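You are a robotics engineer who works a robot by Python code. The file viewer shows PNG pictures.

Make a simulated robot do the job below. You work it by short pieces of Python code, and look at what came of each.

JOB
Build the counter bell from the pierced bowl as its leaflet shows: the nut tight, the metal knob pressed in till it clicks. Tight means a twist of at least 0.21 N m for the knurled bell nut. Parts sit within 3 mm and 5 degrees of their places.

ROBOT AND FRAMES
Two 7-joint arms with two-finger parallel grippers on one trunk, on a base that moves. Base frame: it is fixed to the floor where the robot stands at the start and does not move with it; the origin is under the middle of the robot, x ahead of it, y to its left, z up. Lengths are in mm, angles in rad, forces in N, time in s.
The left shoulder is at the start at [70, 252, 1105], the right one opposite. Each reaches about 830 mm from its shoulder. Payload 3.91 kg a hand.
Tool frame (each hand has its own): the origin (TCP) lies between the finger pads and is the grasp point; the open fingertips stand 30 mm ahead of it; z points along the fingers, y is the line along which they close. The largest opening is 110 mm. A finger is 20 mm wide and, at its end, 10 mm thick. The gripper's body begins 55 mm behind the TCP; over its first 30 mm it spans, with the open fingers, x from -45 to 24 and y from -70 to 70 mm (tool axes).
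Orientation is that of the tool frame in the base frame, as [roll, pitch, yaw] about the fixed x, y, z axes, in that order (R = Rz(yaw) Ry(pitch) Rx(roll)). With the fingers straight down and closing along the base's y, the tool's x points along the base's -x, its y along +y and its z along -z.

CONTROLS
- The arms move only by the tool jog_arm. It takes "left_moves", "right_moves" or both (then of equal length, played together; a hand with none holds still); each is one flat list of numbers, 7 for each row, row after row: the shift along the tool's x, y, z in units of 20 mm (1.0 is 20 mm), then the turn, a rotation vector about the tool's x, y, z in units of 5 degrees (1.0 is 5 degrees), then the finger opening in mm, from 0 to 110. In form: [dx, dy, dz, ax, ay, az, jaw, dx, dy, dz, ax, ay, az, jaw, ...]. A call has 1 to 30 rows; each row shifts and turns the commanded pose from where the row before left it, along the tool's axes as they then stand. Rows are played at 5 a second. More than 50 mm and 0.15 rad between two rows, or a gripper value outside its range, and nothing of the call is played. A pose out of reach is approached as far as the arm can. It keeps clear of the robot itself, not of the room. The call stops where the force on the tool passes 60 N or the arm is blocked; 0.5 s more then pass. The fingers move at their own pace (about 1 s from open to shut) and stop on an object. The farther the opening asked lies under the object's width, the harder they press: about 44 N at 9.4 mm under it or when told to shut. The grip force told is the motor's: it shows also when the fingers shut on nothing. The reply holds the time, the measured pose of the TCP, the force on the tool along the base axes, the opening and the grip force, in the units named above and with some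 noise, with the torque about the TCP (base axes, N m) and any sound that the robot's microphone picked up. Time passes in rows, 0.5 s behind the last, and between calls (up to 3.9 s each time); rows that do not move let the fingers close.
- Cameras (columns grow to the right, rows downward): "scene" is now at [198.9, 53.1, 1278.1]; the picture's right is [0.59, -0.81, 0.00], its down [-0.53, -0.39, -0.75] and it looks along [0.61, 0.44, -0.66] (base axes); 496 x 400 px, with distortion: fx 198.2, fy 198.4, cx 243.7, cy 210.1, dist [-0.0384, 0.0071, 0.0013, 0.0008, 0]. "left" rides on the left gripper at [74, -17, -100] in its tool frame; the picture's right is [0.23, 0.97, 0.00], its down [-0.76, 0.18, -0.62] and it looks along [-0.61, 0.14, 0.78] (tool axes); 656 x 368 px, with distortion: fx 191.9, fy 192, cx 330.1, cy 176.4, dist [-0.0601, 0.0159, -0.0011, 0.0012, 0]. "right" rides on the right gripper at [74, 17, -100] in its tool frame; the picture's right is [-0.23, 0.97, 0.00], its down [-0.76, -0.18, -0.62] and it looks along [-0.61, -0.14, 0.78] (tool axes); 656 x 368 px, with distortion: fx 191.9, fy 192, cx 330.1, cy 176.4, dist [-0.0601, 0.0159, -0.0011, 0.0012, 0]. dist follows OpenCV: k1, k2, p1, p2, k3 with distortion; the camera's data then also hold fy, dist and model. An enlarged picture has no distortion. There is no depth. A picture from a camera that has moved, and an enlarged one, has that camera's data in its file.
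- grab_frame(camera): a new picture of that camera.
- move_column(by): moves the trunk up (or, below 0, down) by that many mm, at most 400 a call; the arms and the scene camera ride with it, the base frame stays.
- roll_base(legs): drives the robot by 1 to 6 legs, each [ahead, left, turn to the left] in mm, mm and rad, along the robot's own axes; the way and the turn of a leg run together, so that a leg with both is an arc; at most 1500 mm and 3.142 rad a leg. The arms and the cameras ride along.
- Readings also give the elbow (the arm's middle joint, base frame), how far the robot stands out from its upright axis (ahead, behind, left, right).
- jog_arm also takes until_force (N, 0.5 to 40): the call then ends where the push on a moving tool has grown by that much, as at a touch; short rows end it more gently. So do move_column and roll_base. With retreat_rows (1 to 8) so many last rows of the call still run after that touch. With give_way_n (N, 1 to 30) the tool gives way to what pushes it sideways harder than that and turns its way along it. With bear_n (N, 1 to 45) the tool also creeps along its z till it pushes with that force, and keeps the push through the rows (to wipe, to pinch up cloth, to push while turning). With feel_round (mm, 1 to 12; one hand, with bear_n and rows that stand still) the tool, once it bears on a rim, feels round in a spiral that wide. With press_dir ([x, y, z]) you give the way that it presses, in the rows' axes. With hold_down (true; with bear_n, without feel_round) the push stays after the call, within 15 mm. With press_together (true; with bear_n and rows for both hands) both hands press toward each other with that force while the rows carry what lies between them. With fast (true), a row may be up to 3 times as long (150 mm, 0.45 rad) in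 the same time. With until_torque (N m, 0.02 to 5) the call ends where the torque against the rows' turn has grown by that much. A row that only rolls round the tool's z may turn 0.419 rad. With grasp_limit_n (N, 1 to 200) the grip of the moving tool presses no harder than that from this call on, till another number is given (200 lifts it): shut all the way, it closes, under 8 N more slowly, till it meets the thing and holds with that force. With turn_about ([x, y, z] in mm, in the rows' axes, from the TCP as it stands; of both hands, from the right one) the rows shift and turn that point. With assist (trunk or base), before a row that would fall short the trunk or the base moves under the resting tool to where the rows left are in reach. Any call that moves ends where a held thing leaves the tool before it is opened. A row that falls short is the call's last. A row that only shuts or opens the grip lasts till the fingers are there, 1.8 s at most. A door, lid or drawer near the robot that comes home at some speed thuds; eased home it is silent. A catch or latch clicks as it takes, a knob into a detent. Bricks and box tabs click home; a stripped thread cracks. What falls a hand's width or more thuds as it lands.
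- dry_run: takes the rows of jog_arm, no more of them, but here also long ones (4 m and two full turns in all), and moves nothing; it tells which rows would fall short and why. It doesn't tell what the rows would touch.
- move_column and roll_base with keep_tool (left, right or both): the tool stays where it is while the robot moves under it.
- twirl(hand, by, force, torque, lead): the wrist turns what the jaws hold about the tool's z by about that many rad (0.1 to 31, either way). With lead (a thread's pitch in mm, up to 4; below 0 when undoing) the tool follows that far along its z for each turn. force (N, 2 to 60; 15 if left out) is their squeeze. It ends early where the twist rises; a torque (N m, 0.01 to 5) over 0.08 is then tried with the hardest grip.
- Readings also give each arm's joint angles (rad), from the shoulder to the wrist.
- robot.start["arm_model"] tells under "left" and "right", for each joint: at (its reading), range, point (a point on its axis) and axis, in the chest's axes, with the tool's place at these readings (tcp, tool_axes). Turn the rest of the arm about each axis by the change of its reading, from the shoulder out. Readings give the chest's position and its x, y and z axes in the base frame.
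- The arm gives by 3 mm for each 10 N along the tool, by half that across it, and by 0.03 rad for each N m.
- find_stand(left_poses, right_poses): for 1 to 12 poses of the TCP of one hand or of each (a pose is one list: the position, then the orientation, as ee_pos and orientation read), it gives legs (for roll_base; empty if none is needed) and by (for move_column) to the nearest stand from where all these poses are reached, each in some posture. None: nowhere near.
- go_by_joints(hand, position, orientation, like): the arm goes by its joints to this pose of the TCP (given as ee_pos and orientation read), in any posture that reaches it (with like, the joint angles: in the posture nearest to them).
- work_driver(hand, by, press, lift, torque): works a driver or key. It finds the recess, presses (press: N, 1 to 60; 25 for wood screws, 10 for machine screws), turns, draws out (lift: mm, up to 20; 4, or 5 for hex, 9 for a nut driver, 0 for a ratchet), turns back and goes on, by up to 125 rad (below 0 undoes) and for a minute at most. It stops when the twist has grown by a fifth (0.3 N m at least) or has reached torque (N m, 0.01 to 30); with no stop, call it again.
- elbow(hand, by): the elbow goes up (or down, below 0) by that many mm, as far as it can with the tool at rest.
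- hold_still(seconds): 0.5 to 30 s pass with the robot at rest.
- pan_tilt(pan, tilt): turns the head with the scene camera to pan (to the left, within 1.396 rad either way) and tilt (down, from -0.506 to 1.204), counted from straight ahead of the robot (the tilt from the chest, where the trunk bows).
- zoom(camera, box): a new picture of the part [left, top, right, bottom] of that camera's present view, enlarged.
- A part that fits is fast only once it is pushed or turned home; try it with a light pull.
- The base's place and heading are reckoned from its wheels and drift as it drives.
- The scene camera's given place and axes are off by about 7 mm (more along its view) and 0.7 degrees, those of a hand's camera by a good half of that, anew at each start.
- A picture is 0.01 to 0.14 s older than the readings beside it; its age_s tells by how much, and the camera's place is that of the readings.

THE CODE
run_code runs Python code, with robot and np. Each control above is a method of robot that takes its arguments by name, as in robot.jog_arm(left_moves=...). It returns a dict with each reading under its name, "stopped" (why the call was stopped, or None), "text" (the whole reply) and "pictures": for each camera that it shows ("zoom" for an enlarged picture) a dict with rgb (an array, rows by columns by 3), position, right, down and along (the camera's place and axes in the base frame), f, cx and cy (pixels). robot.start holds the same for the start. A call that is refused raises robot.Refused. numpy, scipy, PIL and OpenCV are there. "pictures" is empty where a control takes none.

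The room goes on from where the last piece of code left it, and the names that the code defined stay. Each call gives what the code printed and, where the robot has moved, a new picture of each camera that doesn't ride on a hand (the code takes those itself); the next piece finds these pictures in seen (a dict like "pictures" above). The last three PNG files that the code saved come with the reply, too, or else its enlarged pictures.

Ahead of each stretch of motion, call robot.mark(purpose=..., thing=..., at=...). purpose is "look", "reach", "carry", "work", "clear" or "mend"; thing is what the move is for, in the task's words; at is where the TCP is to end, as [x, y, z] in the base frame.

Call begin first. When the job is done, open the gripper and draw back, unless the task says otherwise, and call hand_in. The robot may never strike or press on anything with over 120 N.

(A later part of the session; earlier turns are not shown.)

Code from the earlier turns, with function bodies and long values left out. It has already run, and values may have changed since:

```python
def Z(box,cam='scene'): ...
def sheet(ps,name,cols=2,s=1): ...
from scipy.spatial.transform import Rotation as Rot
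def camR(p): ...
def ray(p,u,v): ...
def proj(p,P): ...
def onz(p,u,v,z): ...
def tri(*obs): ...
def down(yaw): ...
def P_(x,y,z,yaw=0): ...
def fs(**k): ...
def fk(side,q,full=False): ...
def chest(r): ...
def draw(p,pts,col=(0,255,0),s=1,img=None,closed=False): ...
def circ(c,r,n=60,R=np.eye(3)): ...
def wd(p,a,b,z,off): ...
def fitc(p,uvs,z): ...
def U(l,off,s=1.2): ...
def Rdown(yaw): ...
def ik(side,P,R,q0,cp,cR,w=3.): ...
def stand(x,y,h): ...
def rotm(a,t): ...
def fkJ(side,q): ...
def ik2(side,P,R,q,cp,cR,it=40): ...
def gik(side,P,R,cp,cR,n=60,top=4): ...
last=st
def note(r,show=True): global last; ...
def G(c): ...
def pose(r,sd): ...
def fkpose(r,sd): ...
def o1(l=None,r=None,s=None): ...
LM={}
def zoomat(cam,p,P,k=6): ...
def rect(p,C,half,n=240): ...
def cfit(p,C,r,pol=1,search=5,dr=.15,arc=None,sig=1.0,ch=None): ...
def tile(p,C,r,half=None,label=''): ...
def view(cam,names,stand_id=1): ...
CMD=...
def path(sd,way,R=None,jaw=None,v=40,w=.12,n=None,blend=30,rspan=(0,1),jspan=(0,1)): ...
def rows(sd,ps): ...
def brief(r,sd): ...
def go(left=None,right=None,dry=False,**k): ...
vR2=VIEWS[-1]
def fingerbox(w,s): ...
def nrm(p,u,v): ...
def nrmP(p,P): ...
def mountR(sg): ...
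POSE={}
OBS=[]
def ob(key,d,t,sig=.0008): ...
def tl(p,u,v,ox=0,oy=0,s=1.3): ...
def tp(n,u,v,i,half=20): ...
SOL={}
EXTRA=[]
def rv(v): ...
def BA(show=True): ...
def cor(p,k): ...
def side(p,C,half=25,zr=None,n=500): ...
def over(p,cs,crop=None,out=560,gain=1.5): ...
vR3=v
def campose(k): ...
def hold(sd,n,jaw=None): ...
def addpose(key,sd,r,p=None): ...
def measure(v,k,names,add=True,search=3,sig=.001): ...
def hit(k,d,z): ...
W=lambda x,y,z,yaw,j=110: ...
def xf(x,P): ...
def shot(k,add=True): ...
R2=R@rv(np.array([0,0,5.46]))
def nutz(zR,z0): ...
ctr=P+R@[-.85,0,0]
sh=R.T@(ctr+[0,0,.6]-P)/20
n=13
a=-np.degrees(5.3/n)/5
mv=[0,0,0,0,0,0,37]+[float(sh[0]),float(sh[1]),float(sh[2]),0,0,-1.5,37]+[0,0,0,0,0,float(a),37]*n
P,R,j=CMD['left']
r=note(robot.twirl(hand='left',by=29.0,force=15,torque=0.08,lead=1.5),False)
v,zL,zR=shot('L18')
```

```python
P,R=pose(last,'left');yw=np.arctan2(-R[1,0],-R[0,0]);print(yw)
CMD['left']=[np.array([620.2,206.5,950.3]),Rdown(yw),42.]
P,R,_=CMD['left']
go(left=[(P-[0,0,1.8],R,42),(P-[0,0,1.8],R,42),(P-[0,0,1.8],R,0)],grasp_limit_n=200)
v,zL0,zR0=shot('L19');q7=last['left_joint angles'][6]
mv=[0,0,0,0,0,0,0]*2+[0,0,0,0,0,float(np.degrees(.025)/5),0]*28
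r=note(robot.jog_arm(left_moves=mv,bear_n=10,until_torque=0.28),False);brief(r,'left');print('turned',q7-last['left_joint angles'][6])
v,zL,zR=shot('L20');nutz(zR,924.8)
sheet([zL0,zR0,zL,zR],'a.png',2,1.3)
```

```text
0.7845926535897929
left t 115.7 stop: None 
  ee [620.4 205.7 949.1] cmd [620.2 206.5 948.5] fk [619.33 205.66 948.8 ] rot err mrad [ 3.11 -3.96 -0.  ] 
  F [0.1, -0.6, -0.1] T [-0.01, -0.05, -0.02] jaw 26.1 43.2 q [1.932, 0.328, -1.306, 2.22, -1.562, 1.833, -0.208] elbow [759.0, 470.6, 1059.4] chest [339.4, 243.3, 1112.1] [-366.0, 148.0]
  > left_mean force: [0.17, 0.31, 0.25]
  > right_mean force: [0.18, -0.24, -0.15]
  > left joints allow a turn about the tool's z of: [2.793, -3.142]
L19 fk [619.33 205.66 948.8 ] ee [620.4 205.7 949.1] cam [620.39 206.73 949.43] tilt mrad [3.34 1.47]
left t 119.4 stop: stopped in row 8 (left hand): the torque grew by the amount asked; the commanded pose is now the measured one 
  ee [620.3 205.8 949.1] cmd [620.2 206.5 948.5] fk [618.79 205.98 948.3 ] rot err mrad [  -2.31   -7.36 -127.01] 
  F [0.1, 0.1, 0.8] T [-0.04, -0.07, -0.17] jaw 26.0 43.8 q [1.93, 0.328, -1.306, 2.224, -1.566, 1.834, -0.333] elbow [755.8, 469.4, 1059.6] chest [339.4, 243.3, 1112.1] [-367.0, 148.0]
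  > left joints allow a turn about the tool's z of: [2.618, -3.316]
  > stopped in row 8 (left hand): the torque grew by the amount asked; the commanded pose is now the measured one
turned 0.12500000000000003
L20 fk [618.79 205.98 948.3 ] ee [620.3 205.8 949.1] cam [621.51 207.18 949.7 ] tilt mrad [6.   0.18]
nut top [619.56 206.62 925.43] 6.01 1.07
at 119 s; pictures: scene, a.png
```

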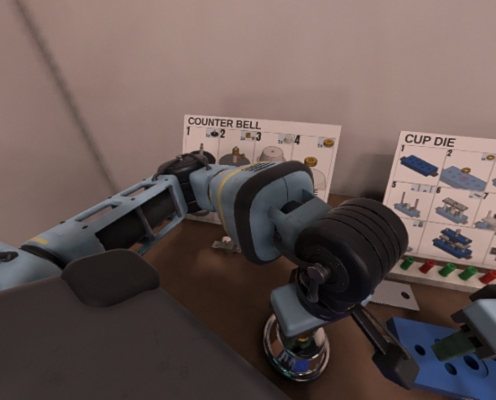

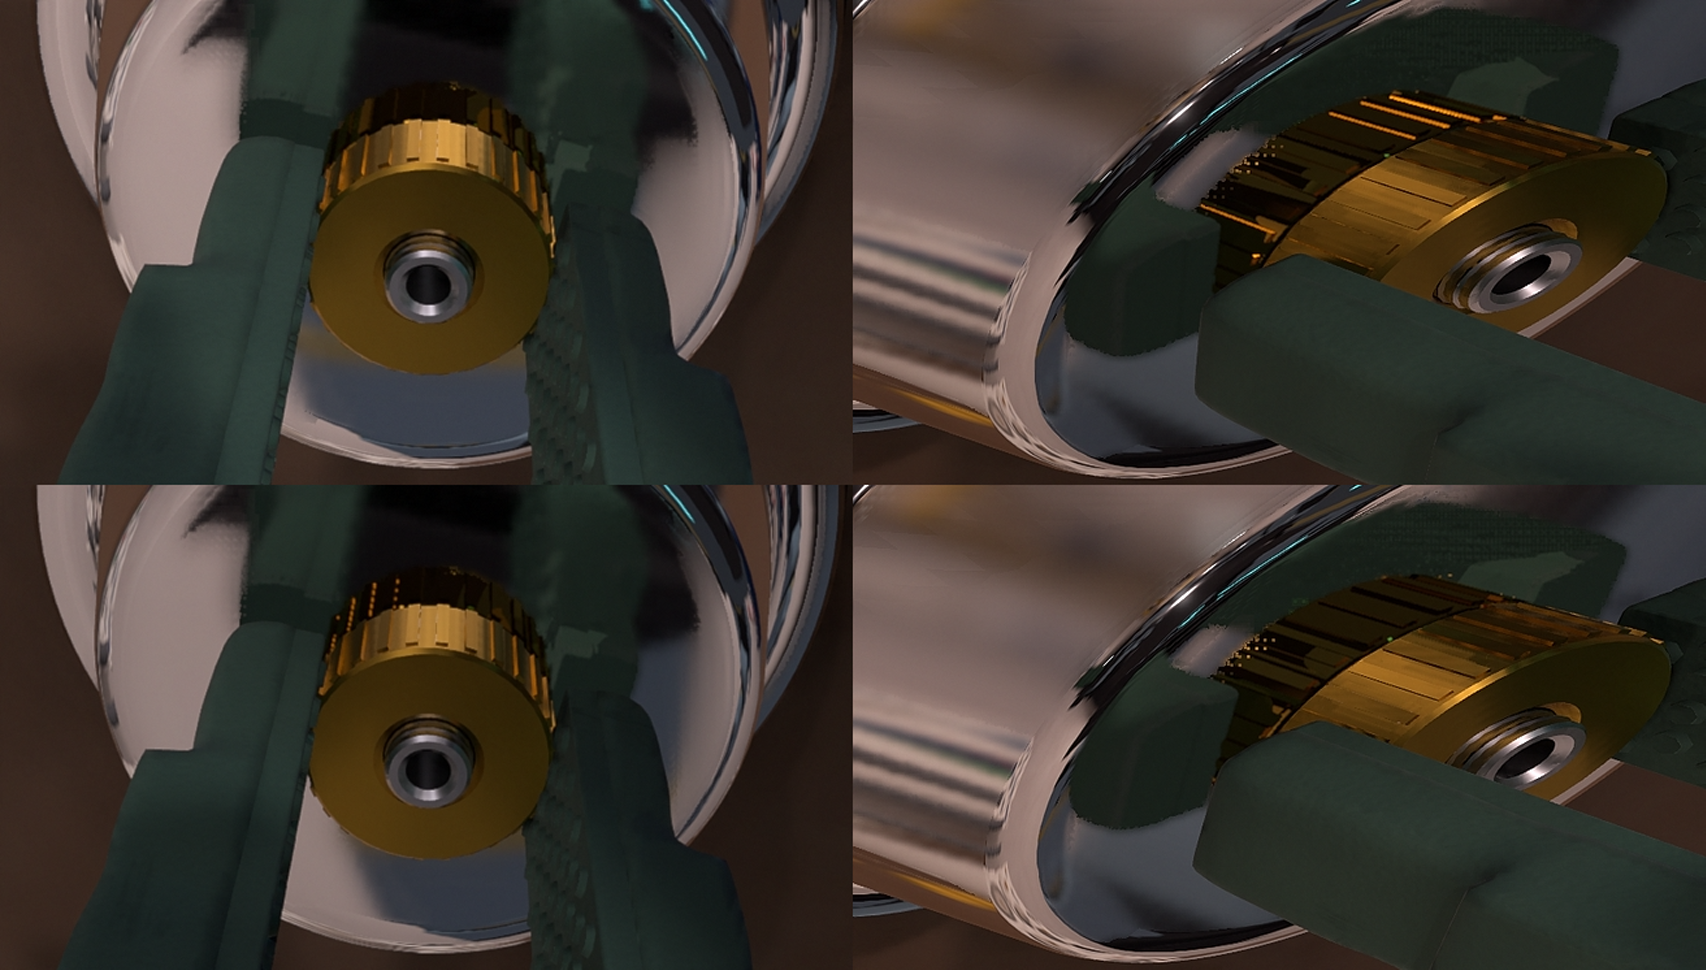

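```python
q7=last['left_joint angles'][6]
mv=[0,0,0,0,0,0,0]+[0,0,0,0,0,float(np.degrees(.0133)/5),0]*3+[0,0,0,0,0,0,0]*2
r=note(robot.jog_arm(left_moves=mv,bear_n=10,hold_down=True),False);brief(r,'left');print('turned',q7-last['left_joint angles'][6])
v,zL2,zR2=shot('L21')
sheet([zL,zR,zL2,zR2],'a.png',2,1.3)
```

```text
left t 120.8 stop: None 
  ee [620.3 205.8 949. ] cmd [620.2 206.5 948.5] fk [618.43 205.89 948.56] rot err mrad [  -1.75   -8.1  -151.02] 
  F [0.3, 0.4, 10.9] T [0.06, 0.01, 0.26] jaw 26.0 44.2 q [1.93, 0.328, -1.306, 2.224, -1.567, 1.833, -0.36] elbow [755.8, 469.4, 1059.6] chest [338.9, 243.5, 1112.2] [-367.0, 148.0]
  > left_mean force: [-0.45, 0.85, 9.85]
  > right_mean force: [-0.14, 0.11, 0.09]
  > left joints allow a turn about the tool's z of: [2.618, -3.316]
turned 0.02699999999999997
L21 fk [618.43 205.89 948.56] ee [620.3 205.8 949. ] cam [619.84 206.22 948.46] tilt mrad [ 6.79 -1.33]
at 121 s; pictures: scene, a.png
```

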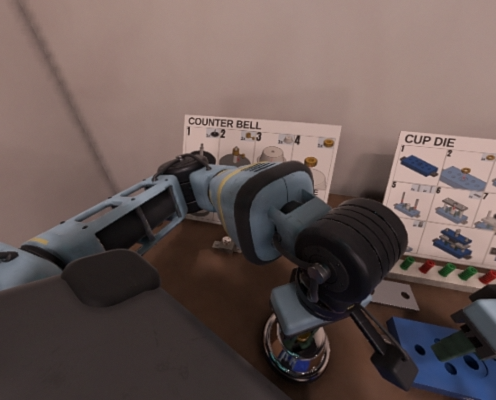

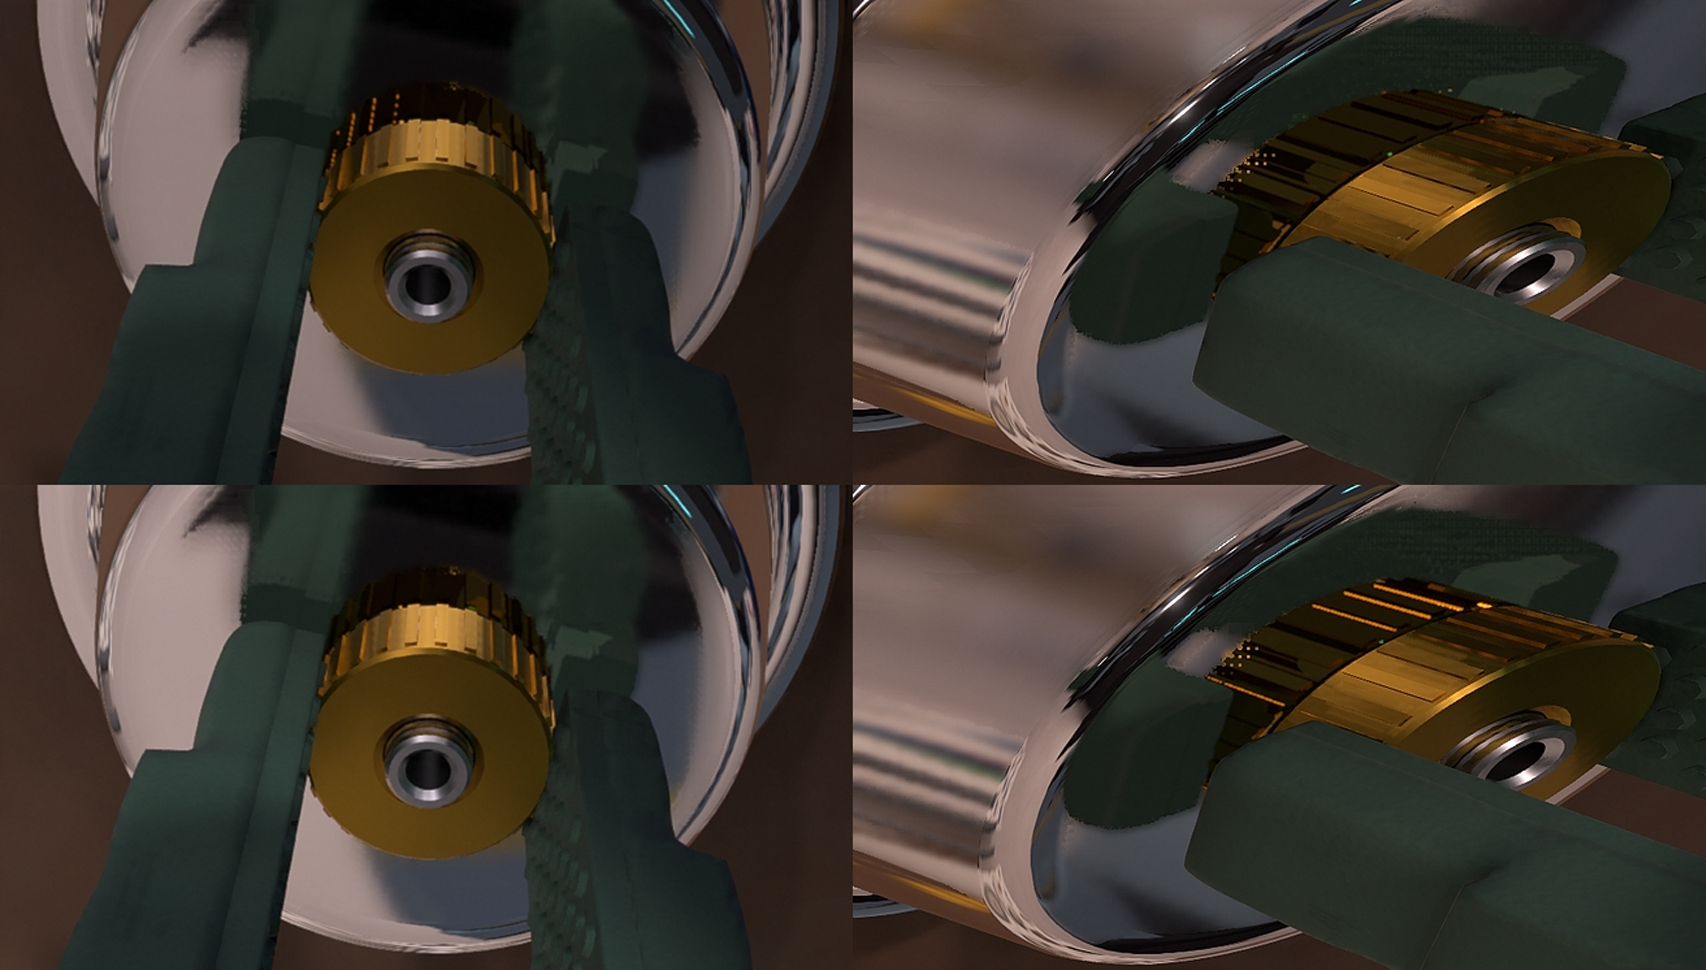

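```python
q7=last['left_joint angles'][6]
mv=[0,0,0,0,0,0,0]+[0,0,0,0,0,float(np.degrees(.018)/5),0]*3+[0,0,0,0,0,0,0]
r=note(robot.jog_arm(left_moves=mv,bear_n=14,hold_down=True),False);brief(r,'left');print('turned',q7-last['left_joint angles'][6])
v,zL3,zR3=shot('L22')
sheet([zL2,zR2,zL3,zR3],'a.png',2,1.3)
```

```text
left t 122.1 stop: None 
  ee [620.2 205.7 948.7] cmd [620.2 206.5 948.5] fk [619.52 205.1  947.98] rot err mrad [   0.87   -8.34 -201.01] 
  F [0.0, 1.6, 15.7] T [0.04, 0.05, 0.34] jaw 26.1 43.5 q [1.93, 0.326, -1.306, 2.222, -1.569, 1.836, -0.41] elbow [755.8, 469.4, 1059.6] chest [339.4, 243.1, 1111.5] [-367.0, 148.0]
  > left joints allow a turn about the tool's z of: [2.443, -3.316]
turned 0.04999999999999999
L22 fk [619.52 205.1  947.98] ee [620.2 205.7 948.7] cam [620.41 206.43 948.61] tilt mrad [ 9.8  -0.04]
at 122 s; pictures: scene, a.png
```

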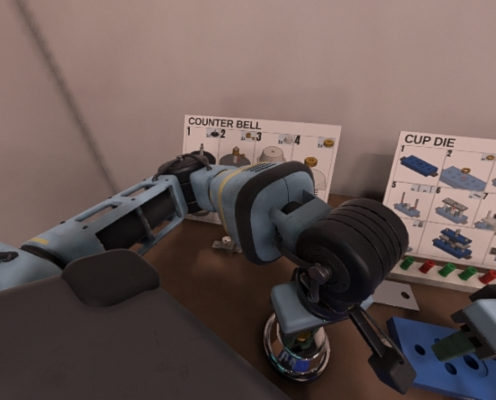

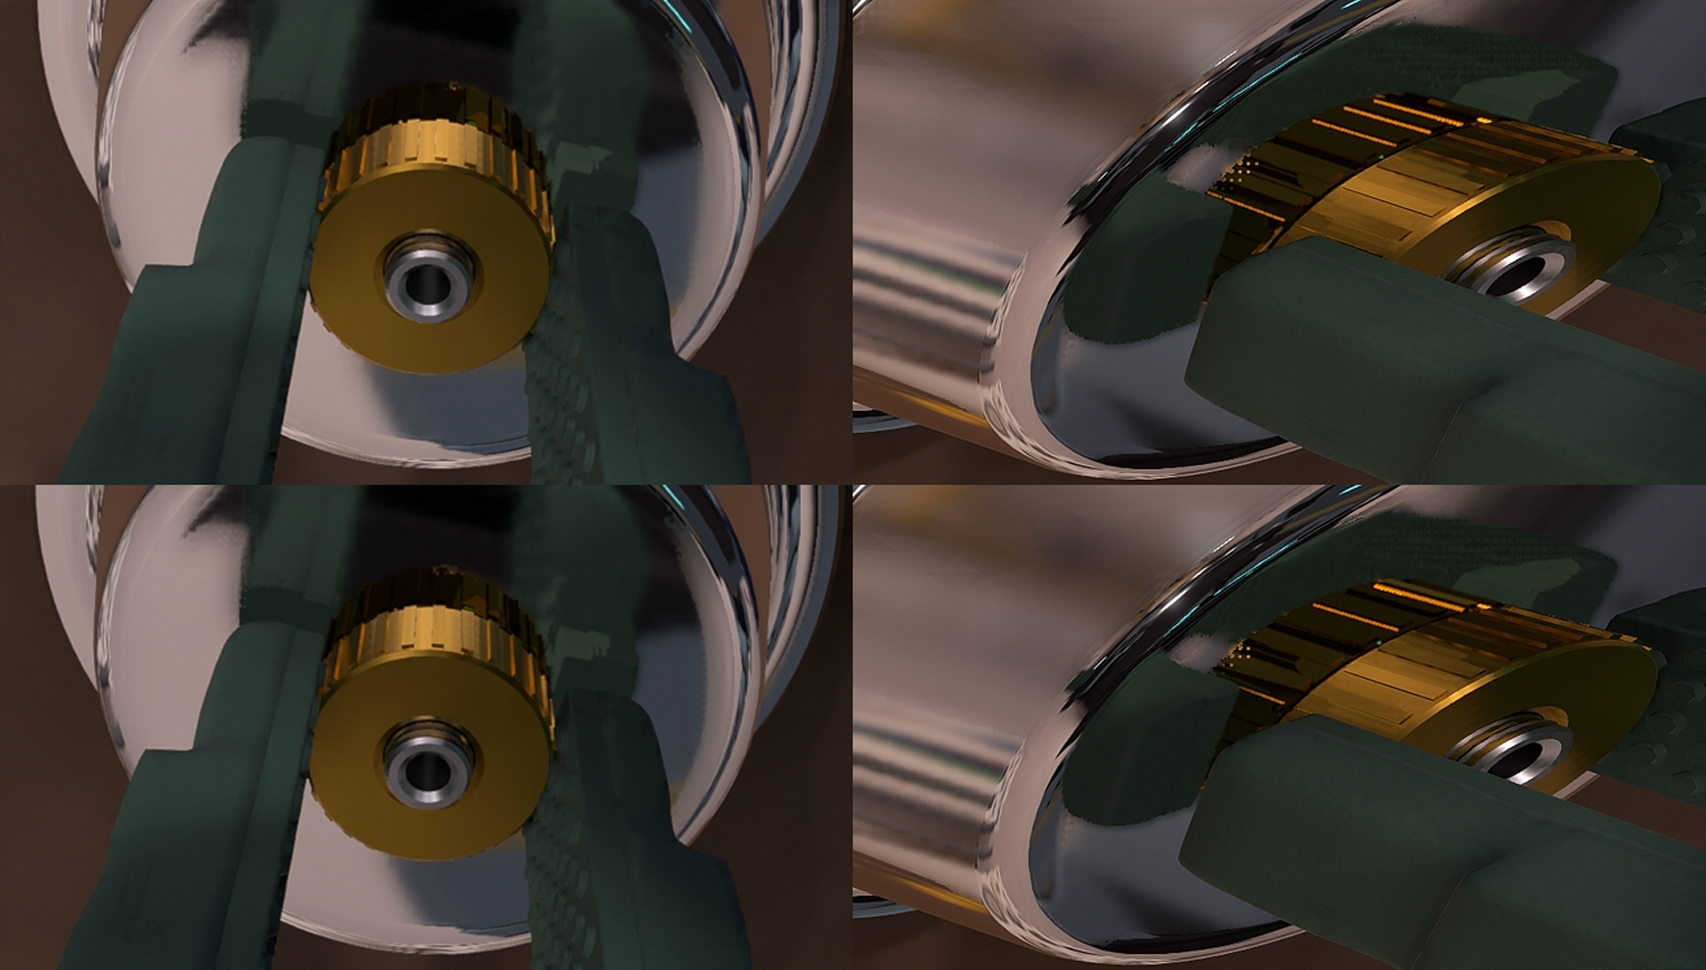

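```python
k_=LM['knob'][0];print(k_)
zk3=cor(vR3['z']['knob'],'R3');zk2=cor(vR2['z']['knob'],'R2')
vR14=view('right',[]);addpose('R14','right',last,vR14['p']);campose('R14');zk14=cor(zoomat('right',cor(vR14['p'],'R14'),k_),'R14')
cs=[(k_[0],k_[1],885,11.5),(k_[0],k_[1],874,11.5)]
sheet([over(zk3,cs,crop=190),over(zk2,cs,crop=130),over(zk14,cs,crop=130)],'a.png',3)
```

```text
[784.29 413.18 882.03]
R14 fk [662.19 -20.   957.59] ee [661.  -19.  957.9] cam [663.48 -19.23 959.68] tilt mrad [0.43 4.61]
at 122 s; pictures: a.png
```

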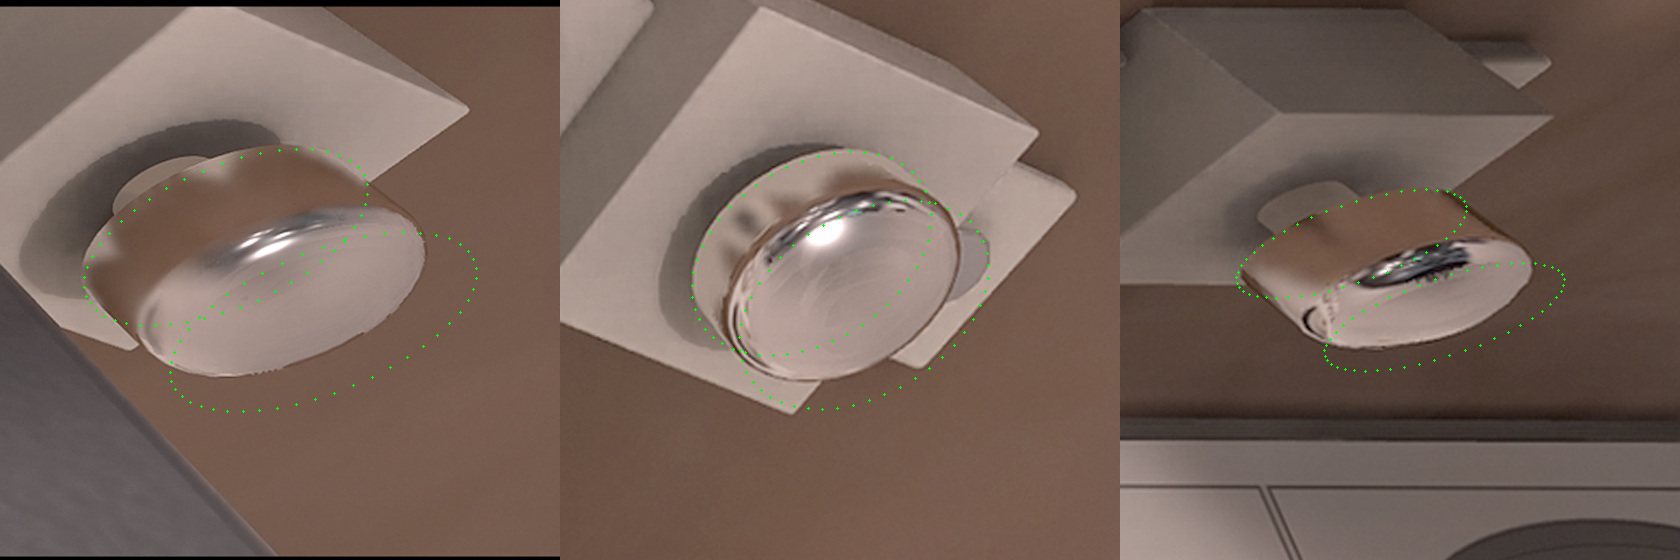

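```python
P,R=pose(last,'left');yw=np.arctan2(-R[1,0],-R[0,0])-.008;print(yw)
Rm=Rot.from_rotvec([-.001,-.004,0]).as_matrix()@Rdown(yw)
CMD['left']=[np.array([620.0,205.9,949.0]),Rm,44.]
robot.mark(purpose='clear',thing='knurled bell nut',at=[620,206,975])
pp=hold('left',1,44)+path('left',[[620,206,985],[784.5,413.0,975],[784.5,413.0,930]],Rdown(0.0),44,v=36,blend=35,rspan=(.1,.9))
go(left=pp+[W(784.5,413,902,0,44),W(784.5,413,1010,0,44),W(620,206,1020,-1.25,44),W(620,206,960,-1.25,44)],dry=True)
robot.mark(purpose='reach',thing='metal knob',at=[784.5,413,902])
go(left=pp)
v=view('left',[]);vL23=v;addpose('L23','left',last,v['p']);campose('L23');ts=measure(v,'L23',['pl1','pl2','ring'],search=3)
vR15=view('right',[]);addpose('R15','right',last,vR15['p']);campose('R15')
BA(False);print(SOL['T']['L23'][0])
zk=cor(zoomat('left',cor(v['p'],'L23'),k_),'L23');zR=cor(zoomat('right',cor(vR15['p'],'R15'),LM['post'][0]-[0,0,30],2.5),'R15')
sheet([v['p'],over(zk,cs,crop=170,out=373),zR],'a.png',3);sheet(ts,'b.png',3)
```

```text
0.5755926535897934
every row is in reach
left t 125.3 stop: None 
  ee [786.4 411.3 923. ] cmd [784.5 413.  930. ] fk [787.02 410.22 923.29] rot err mrad [-0.58  2.   -9.59] 
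  F [1.0, 1.4, 0.5] T [-0.03, 0.01, -0.06] jaw 44.4 0.0 q [1.948, 1.072, -1.37, 2.112, -1.587, 1.67, -1.841] elbow [680.4, 700.7, 1081.7] chest [340.7, 242.6, 1112.5] [-367.0, 148.0]
  > left joints allow a turn about the tool's z of: [1.047, -4.712]
L23 fk [787.02 410.22 923.29] ee [786.4 411.3 923. ] cam [786.18 412.35 922.14] tilt mrad [-0.38 -2.19]
L23 ring [794.97 653.55 856.01] [ 0.05 -0.98  0.  ] 10.3 1.71
R15 fk [663.14 -20.8  958.23] ee [661.6 -19.2 957.7] cam [663.99 -19.58 959.32] tilt mrad [-1.49  3.11]
[786.62 411.   923.17]
at 125 s; pictures: scene, a.png, b.png
```

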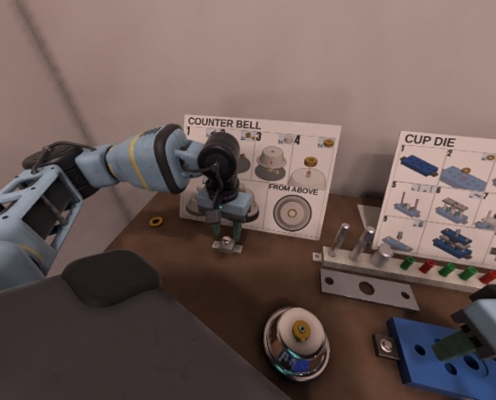

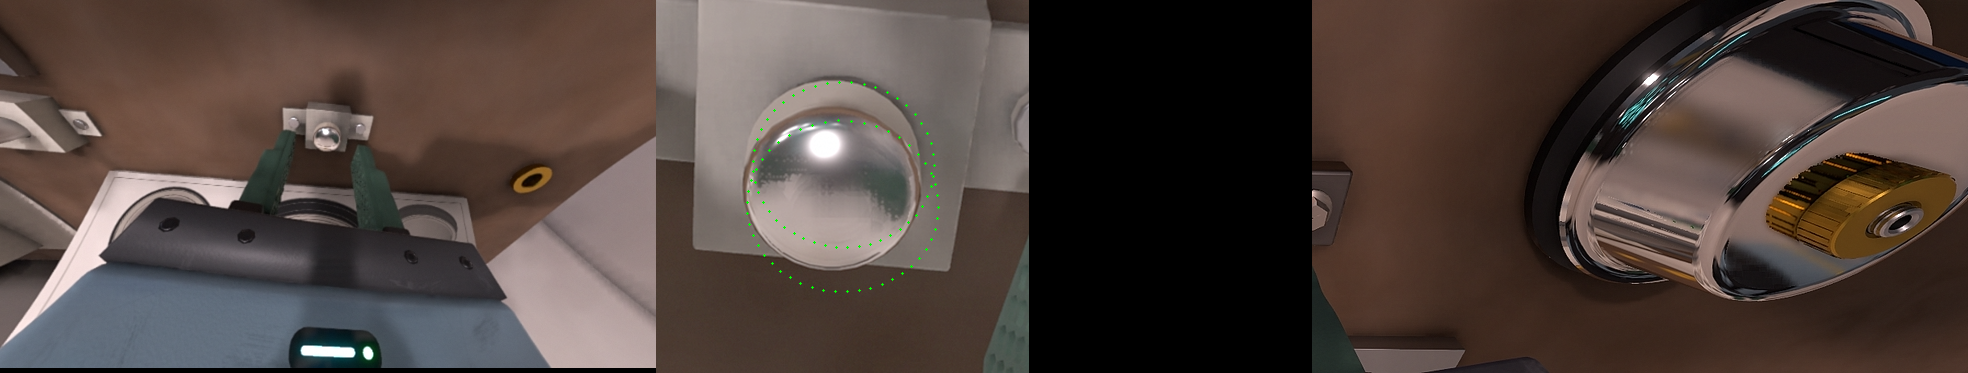

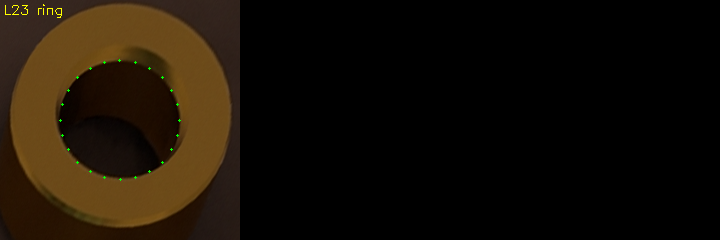

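```python
CMD['left']=[np.array([786.6,411.0,923.2]),Rdown(-.0096),44.]
LM['kb']=[np.array([784.0,412.3,874.]),11.1];ts=[]
for z0,k in((vR3['z']['knob'],'R3'),(vR2['z']['knob'],'R2'),(zk14,'R14'),(zk,'L23')):
    z=cor(z0,k);d=z['position']-LM['kb'][0];a=np.arctan2(d[1],d[0])
    C,r,q=cfit(z,LM['kb'][0],11.1,pol=0,search=1.5,dr=.05,arc=a+np.linspace(-1.55,1.55,50),ch=[-.5,.5,1] if k in('R3','R14') else None);print(k,C,r,q);ts.append(tile(z,C,r,label=k))
sheet(ts,'a.png',4,1.8)
```

```text
R3 [784.02 410.74 874.  ] 10.545111643982626 1.263905809304148
R2 [783.98 411.87 874.  ] 10.81395935173797 1.6081515255335963
R14 [783.73 412.44 874.  ] 11.250226145687854 1.049530419470653
L23 [783.85 411.65 874.  ] 10.936128246984055 1.3227346267764557
at 125 s; pictures: a.png
```

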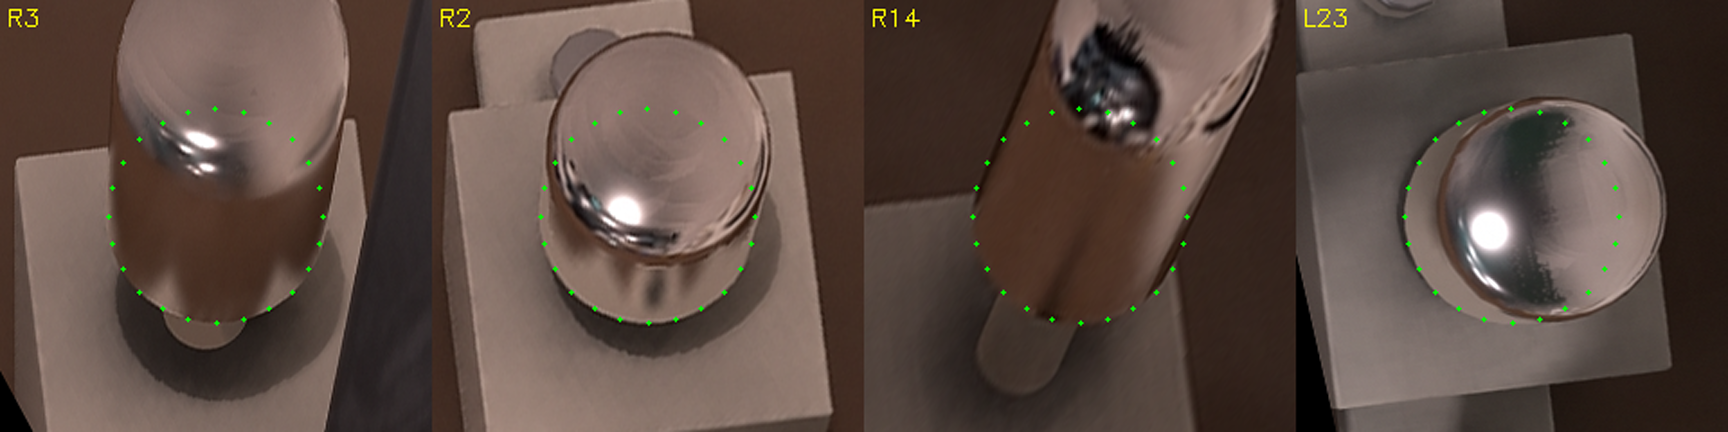

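```python
KB=np.array([783.9,411.7,874.])
go(left=path('left',[[784.2,411.6,912],[784.2,411.6,902]],v=10,blend=4))
v=view('left',[]);addpose('L24','left',last,v['p']);campose('L24');P,R=POSE['L24']
def kfit(v,k,C0,r0=10.85):
    z=cor(zoomat('left',cor(v['p'],k),C0),k);d=z['position']-C0;a=np.arctan2(d[1],d[0])
    C,r,q=cfit(z,C0,r0,pol=0,search=2,dr=.02,arc=a+np.linspace(-1.4,1.4,50));P,R=SOL['T'][k];print('knob',C,round(r,2),round(q,2),'in tool',R.T@(C-P));return z,C,r,R.T@(C-P)
z,C,r,d=kfit(v,'L24',KB);ts=[tile(z,C,r)]
if abs(d[0])<1.5 and abs(d[1])<.8:
    go(left=hold('left',1,0))
    v=view('left',[]);addpose('L25','left',last,v['p']);campose('L25');z,C,r,d=kfit(v,'L25',KB);ts.append(tile(z,C,r));zK25=z
sheet([z]+ts,'a.png',3)
```

```text
left t 126.3 stop: None 
  ee [784.7 411.9 902.6] cmd [784.2 411.6 902. ] fk [784.54 411.46 902.61] rot err mrad [-0.57  2.01  1.01] 
  F [-0.5, -0.5, -0.2] T [-0.02, -0.02, -0.01] jaw 44.4 0.0 q [1.906, 1.079, -1.388, 2.121, -1.63, 1.634, -1.841] elbow [674.3, 700.6, 1073.1] chest [340.7, 242.6, 1112.5] [-367.0, 148.0]
  > left joints allow a turn about the tool's z of: [1.047, -4.712]
L24 fk [784.54 411.46 902.61] ee [784.7 411.9 902.6] cam [784.83 413.68 902.35] tilt mrad [-1.88 -0.96]
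knob [784.69 412.03 874.  ] 10.97 1.61 in tool [-0.12  0.07 28.55]
left t 127.1 stop: None 
  ee [784.7 411.8 902.5] cmd [784.2 411.6 902. ] fk [784.54 411.36 902.61] rot err mrad [-0.57  2.01  1.01] 
  F [0.0, 0.6, -0.3] T [0.02, 0.02, 0.01] jaw 20.0 43.8 q [1.906, 1.079, -1.388, 2.121, -1.63, 1.634, -1.841] elbow [674.3, 700.6, 1073.1] chest [340.7, 242.5, 1112.5] [-367.0, 148.0]
  > left_mean force: [0.17, -0.32, -0.24]
  > right_mean force: [-0.36, 0.06, -0.3]
  > left joints allow a turn about the tool's z of: [1.047, -4.712]
L25 fk [784.54 411.36 902.61] ee [784.7 411.8 902.5] cam [784.83 413.68 902.35] tilt mrad [-1.88 -0.92]
knob [784.37 411.85 874.  ] 10.98 1.56 in tool [ 0.2  -0.04 28.53]
at 127 s; pictures: scene, a.png
```

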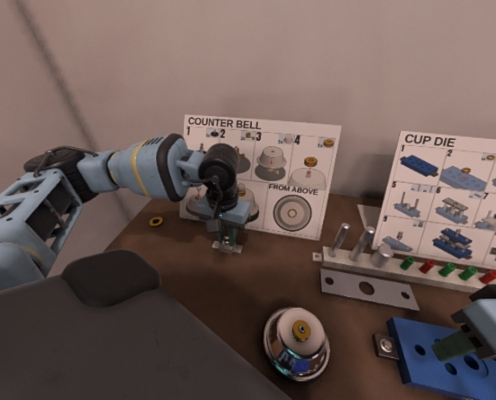

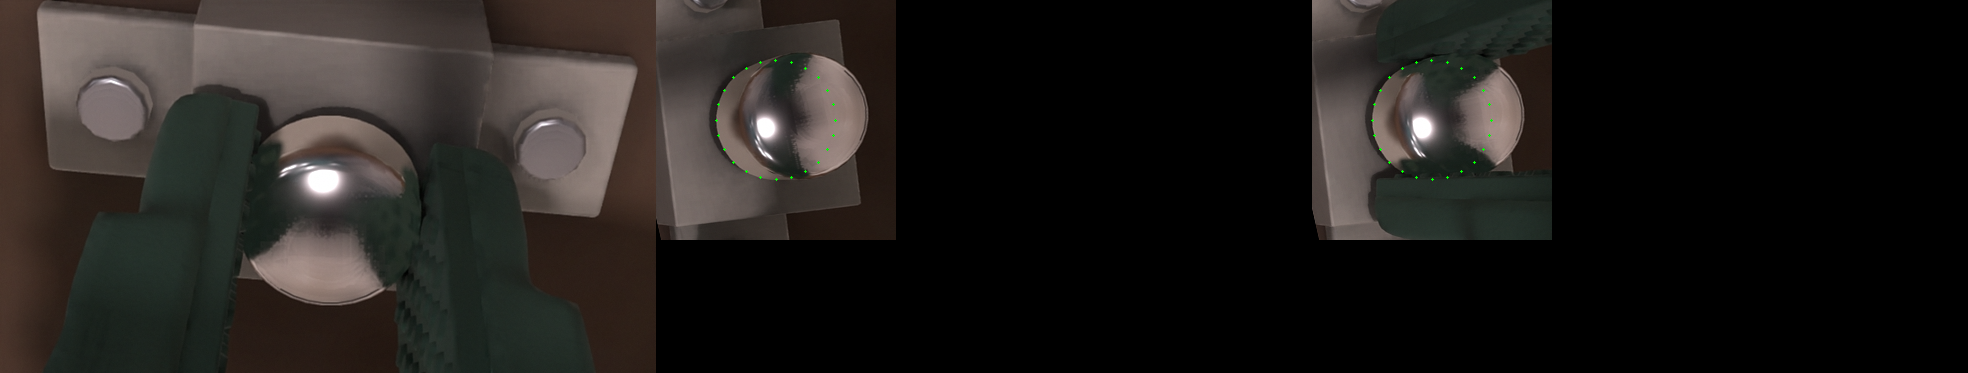

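```python
LM['post2']=[LM['post'][0].copy(),2.5]
z=cor(zoomat('right',cor(vR15['p'],'R15'),LM['post'][0]),'R15');C,r,q=cfit(z,LM['post'][0],2.4,search=4);print(C,r)
robot.mark(purpose='carry',thing='metal knob',at=[620.3,206.3,975])
pp=path('left',[[784.2,411.6,975],[620.3,206.3,996]],Rdown(-1.3),v=30,blend=34,rspan=(.15,1))
print([np.round(p[0],1).tolist() for p in pp[:5]])
go(left=pp)
v=view('left',[]);vL26=v;addpose('L26','left',last,v['p']);campose('L26');ts=measure(v,'L26',['pl1','pl2','post2'],search=3)
vR16=view('right',[]);addpose('R16','right',last,vR16['p']);campose('R16');ts+=measure(vR16,'R16',['post2'],search=4)
EXTRA.append(lambda L,T:(L['post2'][2]-L['post'][2])/.1)
BA(False);P,R=SOL['T']['L26'];print('tool',P,'post',LM['post2'][0])
z,C,r,d=kfit(v,'L26',P-[0,0,28.5]);ts.append(tile(z,C,r))
sheet([z,vR16['z']['post2']],'a.png',2,1.3);sheet(ts,'b.png',5)
```

```text
[620.32 206.36 926.91] 2.3786032015529077
[[784.2, 411.6, 905.2], [784.2, 411.6, 914.7], [784.2, 411.6, 930.6], [783.4, 410.6, 952.7], [774.8, 399.8, 972.3]]
left t 130.9 stop: None 
  ee [621.2 206.1 996.1] cmd [620.3 206.3 996. ] fk [621.41 206.3  997.65] rot err mrad [-2.35  1.   -0.59] 
  F [-0.1, 0.0, -0.1] T [0.03, 0.0, -0.02] jaw 20.0 44.3 q [2.168, 0.353, -1.36, 2.189, -1.37, 1.719, -2.307] elbow [759.1, 480.0, 1137.5] chest [340.4, 243.5, 1113.4] [-367.0, 148.0]
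  > left joints allow a turn about the tool's z of: [0.698, -5.585]
L26 fk [621.41 206.3  997.65] ee [621.2 206.1 996.1] cam [621.78 206.72 997.66] tilt mrad [ 1.65 -1.52]
L26 pl1 [766.84 151.27 861.35] [ 0.58 -1.39  0.  ] 9.87 1.75
L26 pl2 [774.62  74.14 861.18] [-1.15  1.22  0.  ] 16.11 0.25
L26 post2 [620.08 205.61 926.91] [-0.9  -0.81  0.  ] 2.71 1.45
R16 fk [662.96 -19.51 958.29] ee [661.6 -19.2 957.6] cam [663.9  -19.38 959.25] tilt mrad [-1.39  5.21]
R16 post2 [620.35 208.15 926.91] [-0.63  1.72  0.  ] 2.39 2.2
tool [621.42 206.81 997.4 ] post [620.06 206.13 927.06]
knob [621.31 207.13 968.9 ] 10.81 0.84 in tool [ 0.41 -0.05 28.5 ]
at 131 s; pictures: scene, a.png, b.png
```

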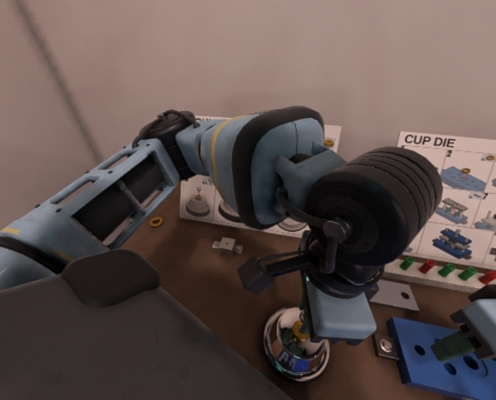

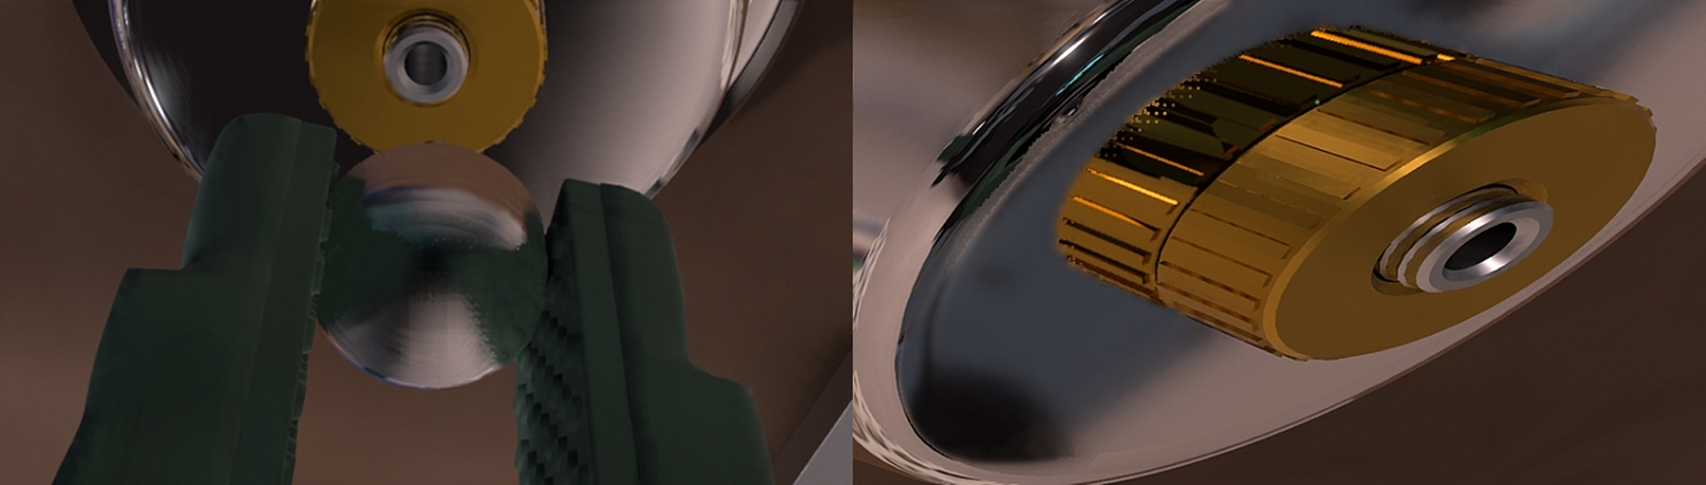

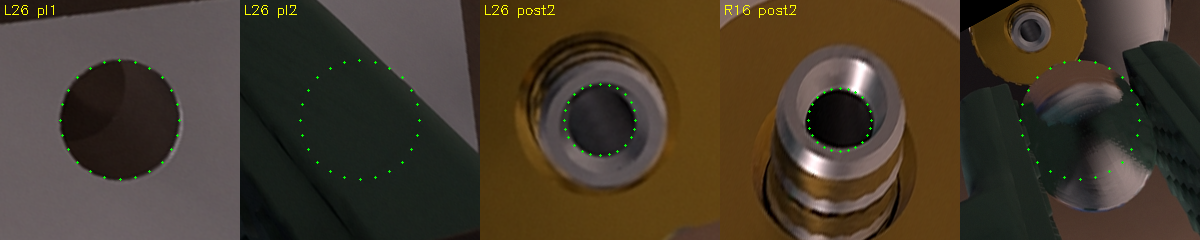

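```python
OBS[:]=[o for o in OBS if not(o[0]=='L26' and o[2]=='pl2')]
BA(False);P,R=SOL['T']['L26'];KT=np.array([.3,-.05,28.5]);d=LM['post2'][0]-(P+R@KT);print(P,LM['post2'][0],d)
x,y=CMD['left'][0][:2]+.8*d[:2]
go(left=path('left',[[x,y,990],[x,y,982.5]],v=6,blend=2))
v=view('left',[]);vL27=v;addpose('L27','left',last,v['p']);campose('L27');ts=measure(v,'L27',['pl1','post2'],search=3)
vR17=view('right',[]);addpose('R17','right',last,vR17['p']);campose('R17');ts+=measure(vR17,'R17',['post2'],search=4)
BA(False);P,R=SOL['T']['L27'];print('tool',P,'knob',P+R@KT,'post',LM['post2'][0])
p_=LM['post2'][0];k2=P+R@KT
zL=cor(zoomat('left',cor(v['p'],'L27'),P-[0,0,35]),'L27');zR=cor(vR17['z']['post2'],'R17');zS=Z([280,308,330,350])
cs=[(*p_,2.5),(p_[0],p_[1],935,2.5),(p_[0],p_[1],941,2.5)]
sheet([over(zL,[(*p_,2.5),(*k2,10.9)],crop=130),over(zR,cs,crop=130),over(zR,[(*p_,.01),(p_[0],p_[1],941,.01)],crop=130),zS],'a.png',2,1.3);sheet(ts,'b.png',5)
```

```text
[621.45 207.   997.  ] [620.01 206.57 927.05] [ -1.36  -0.68 -41.45]
left t 131.9 stop: None 
  ee [618.9 206.3 984.2] cmd [619.21 205.76 982.5 ] fk [620.   205.34 984.58] rot err mrad [-2.35  1.    1.41] 
  F [0.2, -0.1, -0.2] T [-0.01, 0.02, -0.01] jaw 20.0 43.7 q [2.145, 0.351, -1.382, 2.201, -1.405, 1.705, -2.299] elbow [759.3, 476.9, 1128.9] chest [340.5, 243.5, 1113.4] [-367.0, 148.0]
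  > left joints allow a turn about the tool's z of: [0.698, -5.585]
L27 fk [620.   205.34 984.58] ee [618.9 206.3 984.2] cam [620.96 206.23 984.15] tilt mrad [ 2.05 -2.7 ]
L27 pl1 [767.24 151.56 861.44] [ 0.95 -1.06  0.  ] 9.86 1.76
L27 post2 [620.68 205.96 927.05] [ 0.67 -0.61  0.  ] 2.59 1.62
R17 fk [663.07 -19.51 958.25] ee [661.6 -19.3 957.6] cam [663.99 -19.48 959.25] tilt mrad [-1.48  5.22]
R17 post2 [620.36 207.88 927.05] [0.36 1.31 0.  ] 2.39 2.19
tool [619.62 206.12 984.09] knob [619.54 206.33 955.59] post [620.18 206.61 927.15]
at 132 s; pictures: scene, a.png, b.png
```

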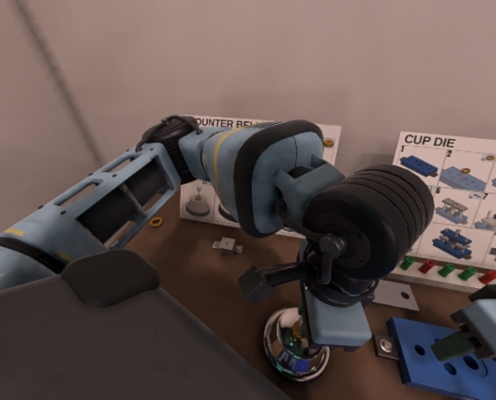

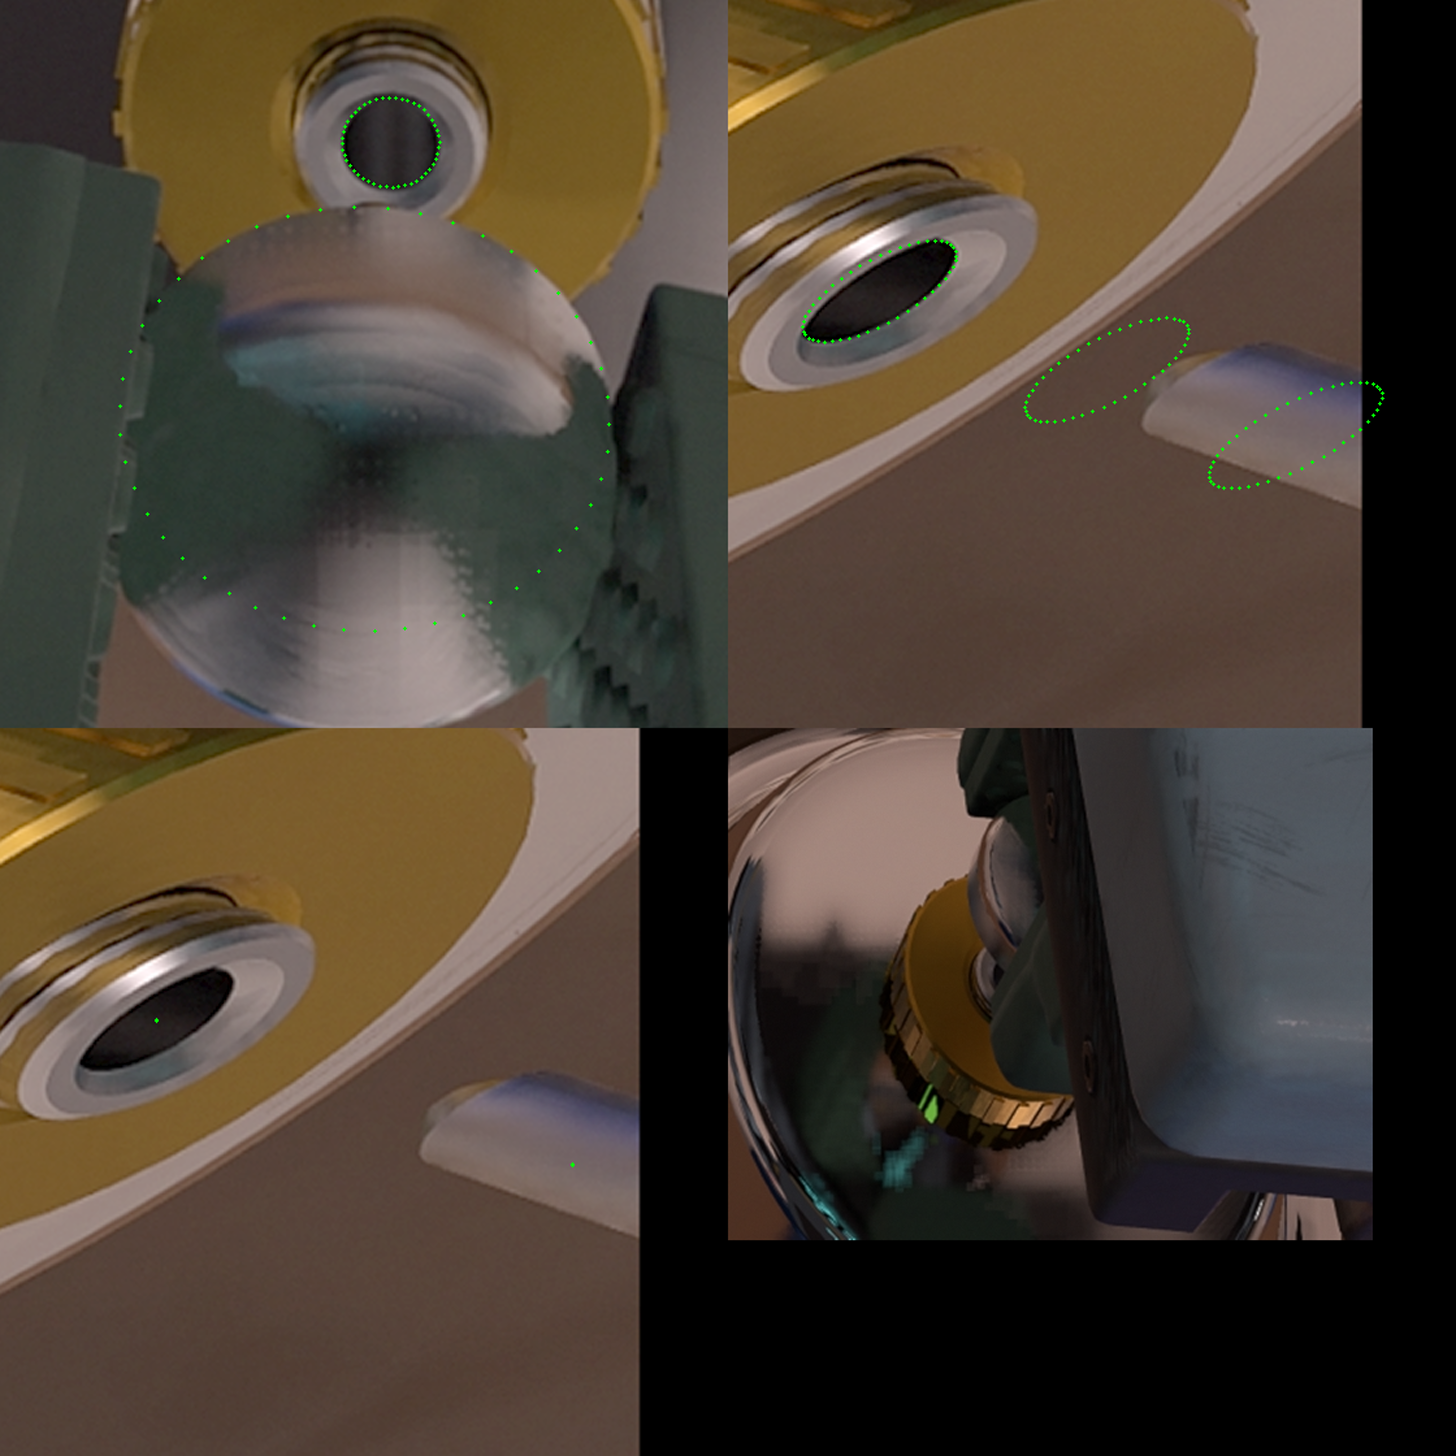

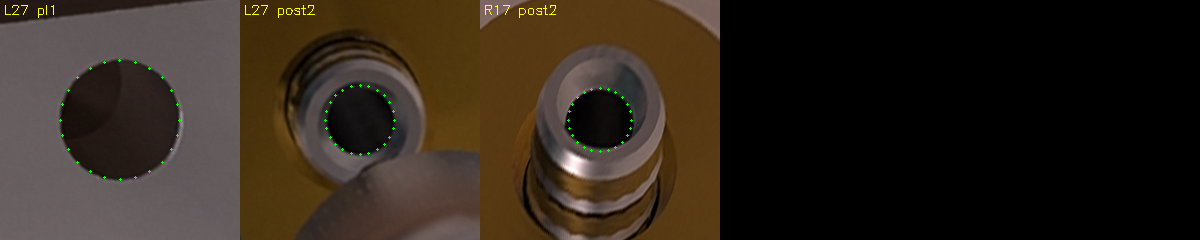

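```python
x,y=CMD['left'][0][:2]+[.55,.25]
r=go(left=[W(x,y,z_,-1.3,0) for z_ in(980.5,977,974,971,968,965,962,959.5)],until_force=5)
v=view('left',[]);addpose('L28','left',last,v['p']);campose('L28');measure(v,'L28',['pl1'],search=3);BA(False);P,R=SOL['T']['L28'];print(P)
zL=cor(zoomat('left',cor(v['p'],'L28'),P-[0,0,35]),'L28');zR=cor(zoomat('right',cor(vR17['p'],'R17'),p_),'R17')
sheet([zL,zR],'a.png',2,1.3)
```

```text
left t 134.3 stop: stopped in row 8 (left hand): the force on the tool changed by as much as was asked; the commanded pose now lies on the row's line, as far along as the tool got 
  ee [619.9 204.7 963.1] cmd [619.76 206.01 959.5 ] fk [621.04 205.3  962.57] rot err mrad [-2.62  1.96  1.4 ] 
  F [-3.8, -1.0, 0.7] T [-0.04, 0.11, -0.01] jaw 20.0 44.1 q [2.103, 0.358, -1.419, 2.211, -1.463, 1.684, -2.304] elbow [762.6, 478.3, 1111.3] chest [340.2, 243.4, 1113.4] [-368.0, 147.0]
  > left joints allow a turn about the tool's z of: [0.698, -5.585]
  > heard: snap
  > stopped in row 8 (left hand): the force on the tool changed by as much as was asked; the commanded pose now lies on the row's line, as far along as the tool got
L28 fk [621.04 205.3  962.57] ee [619.9 204.7 963.1] cam [621.3  206.05 962.51] tilt mrad [-2.1  -2.72]
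L28 pl1 [766.93 151.57 861.53] [ 0.62 -1.05  0.  ] 9.85 1.72
[620.8  205.75 962.35]
at 134 s; pictures: scene, a.png
```

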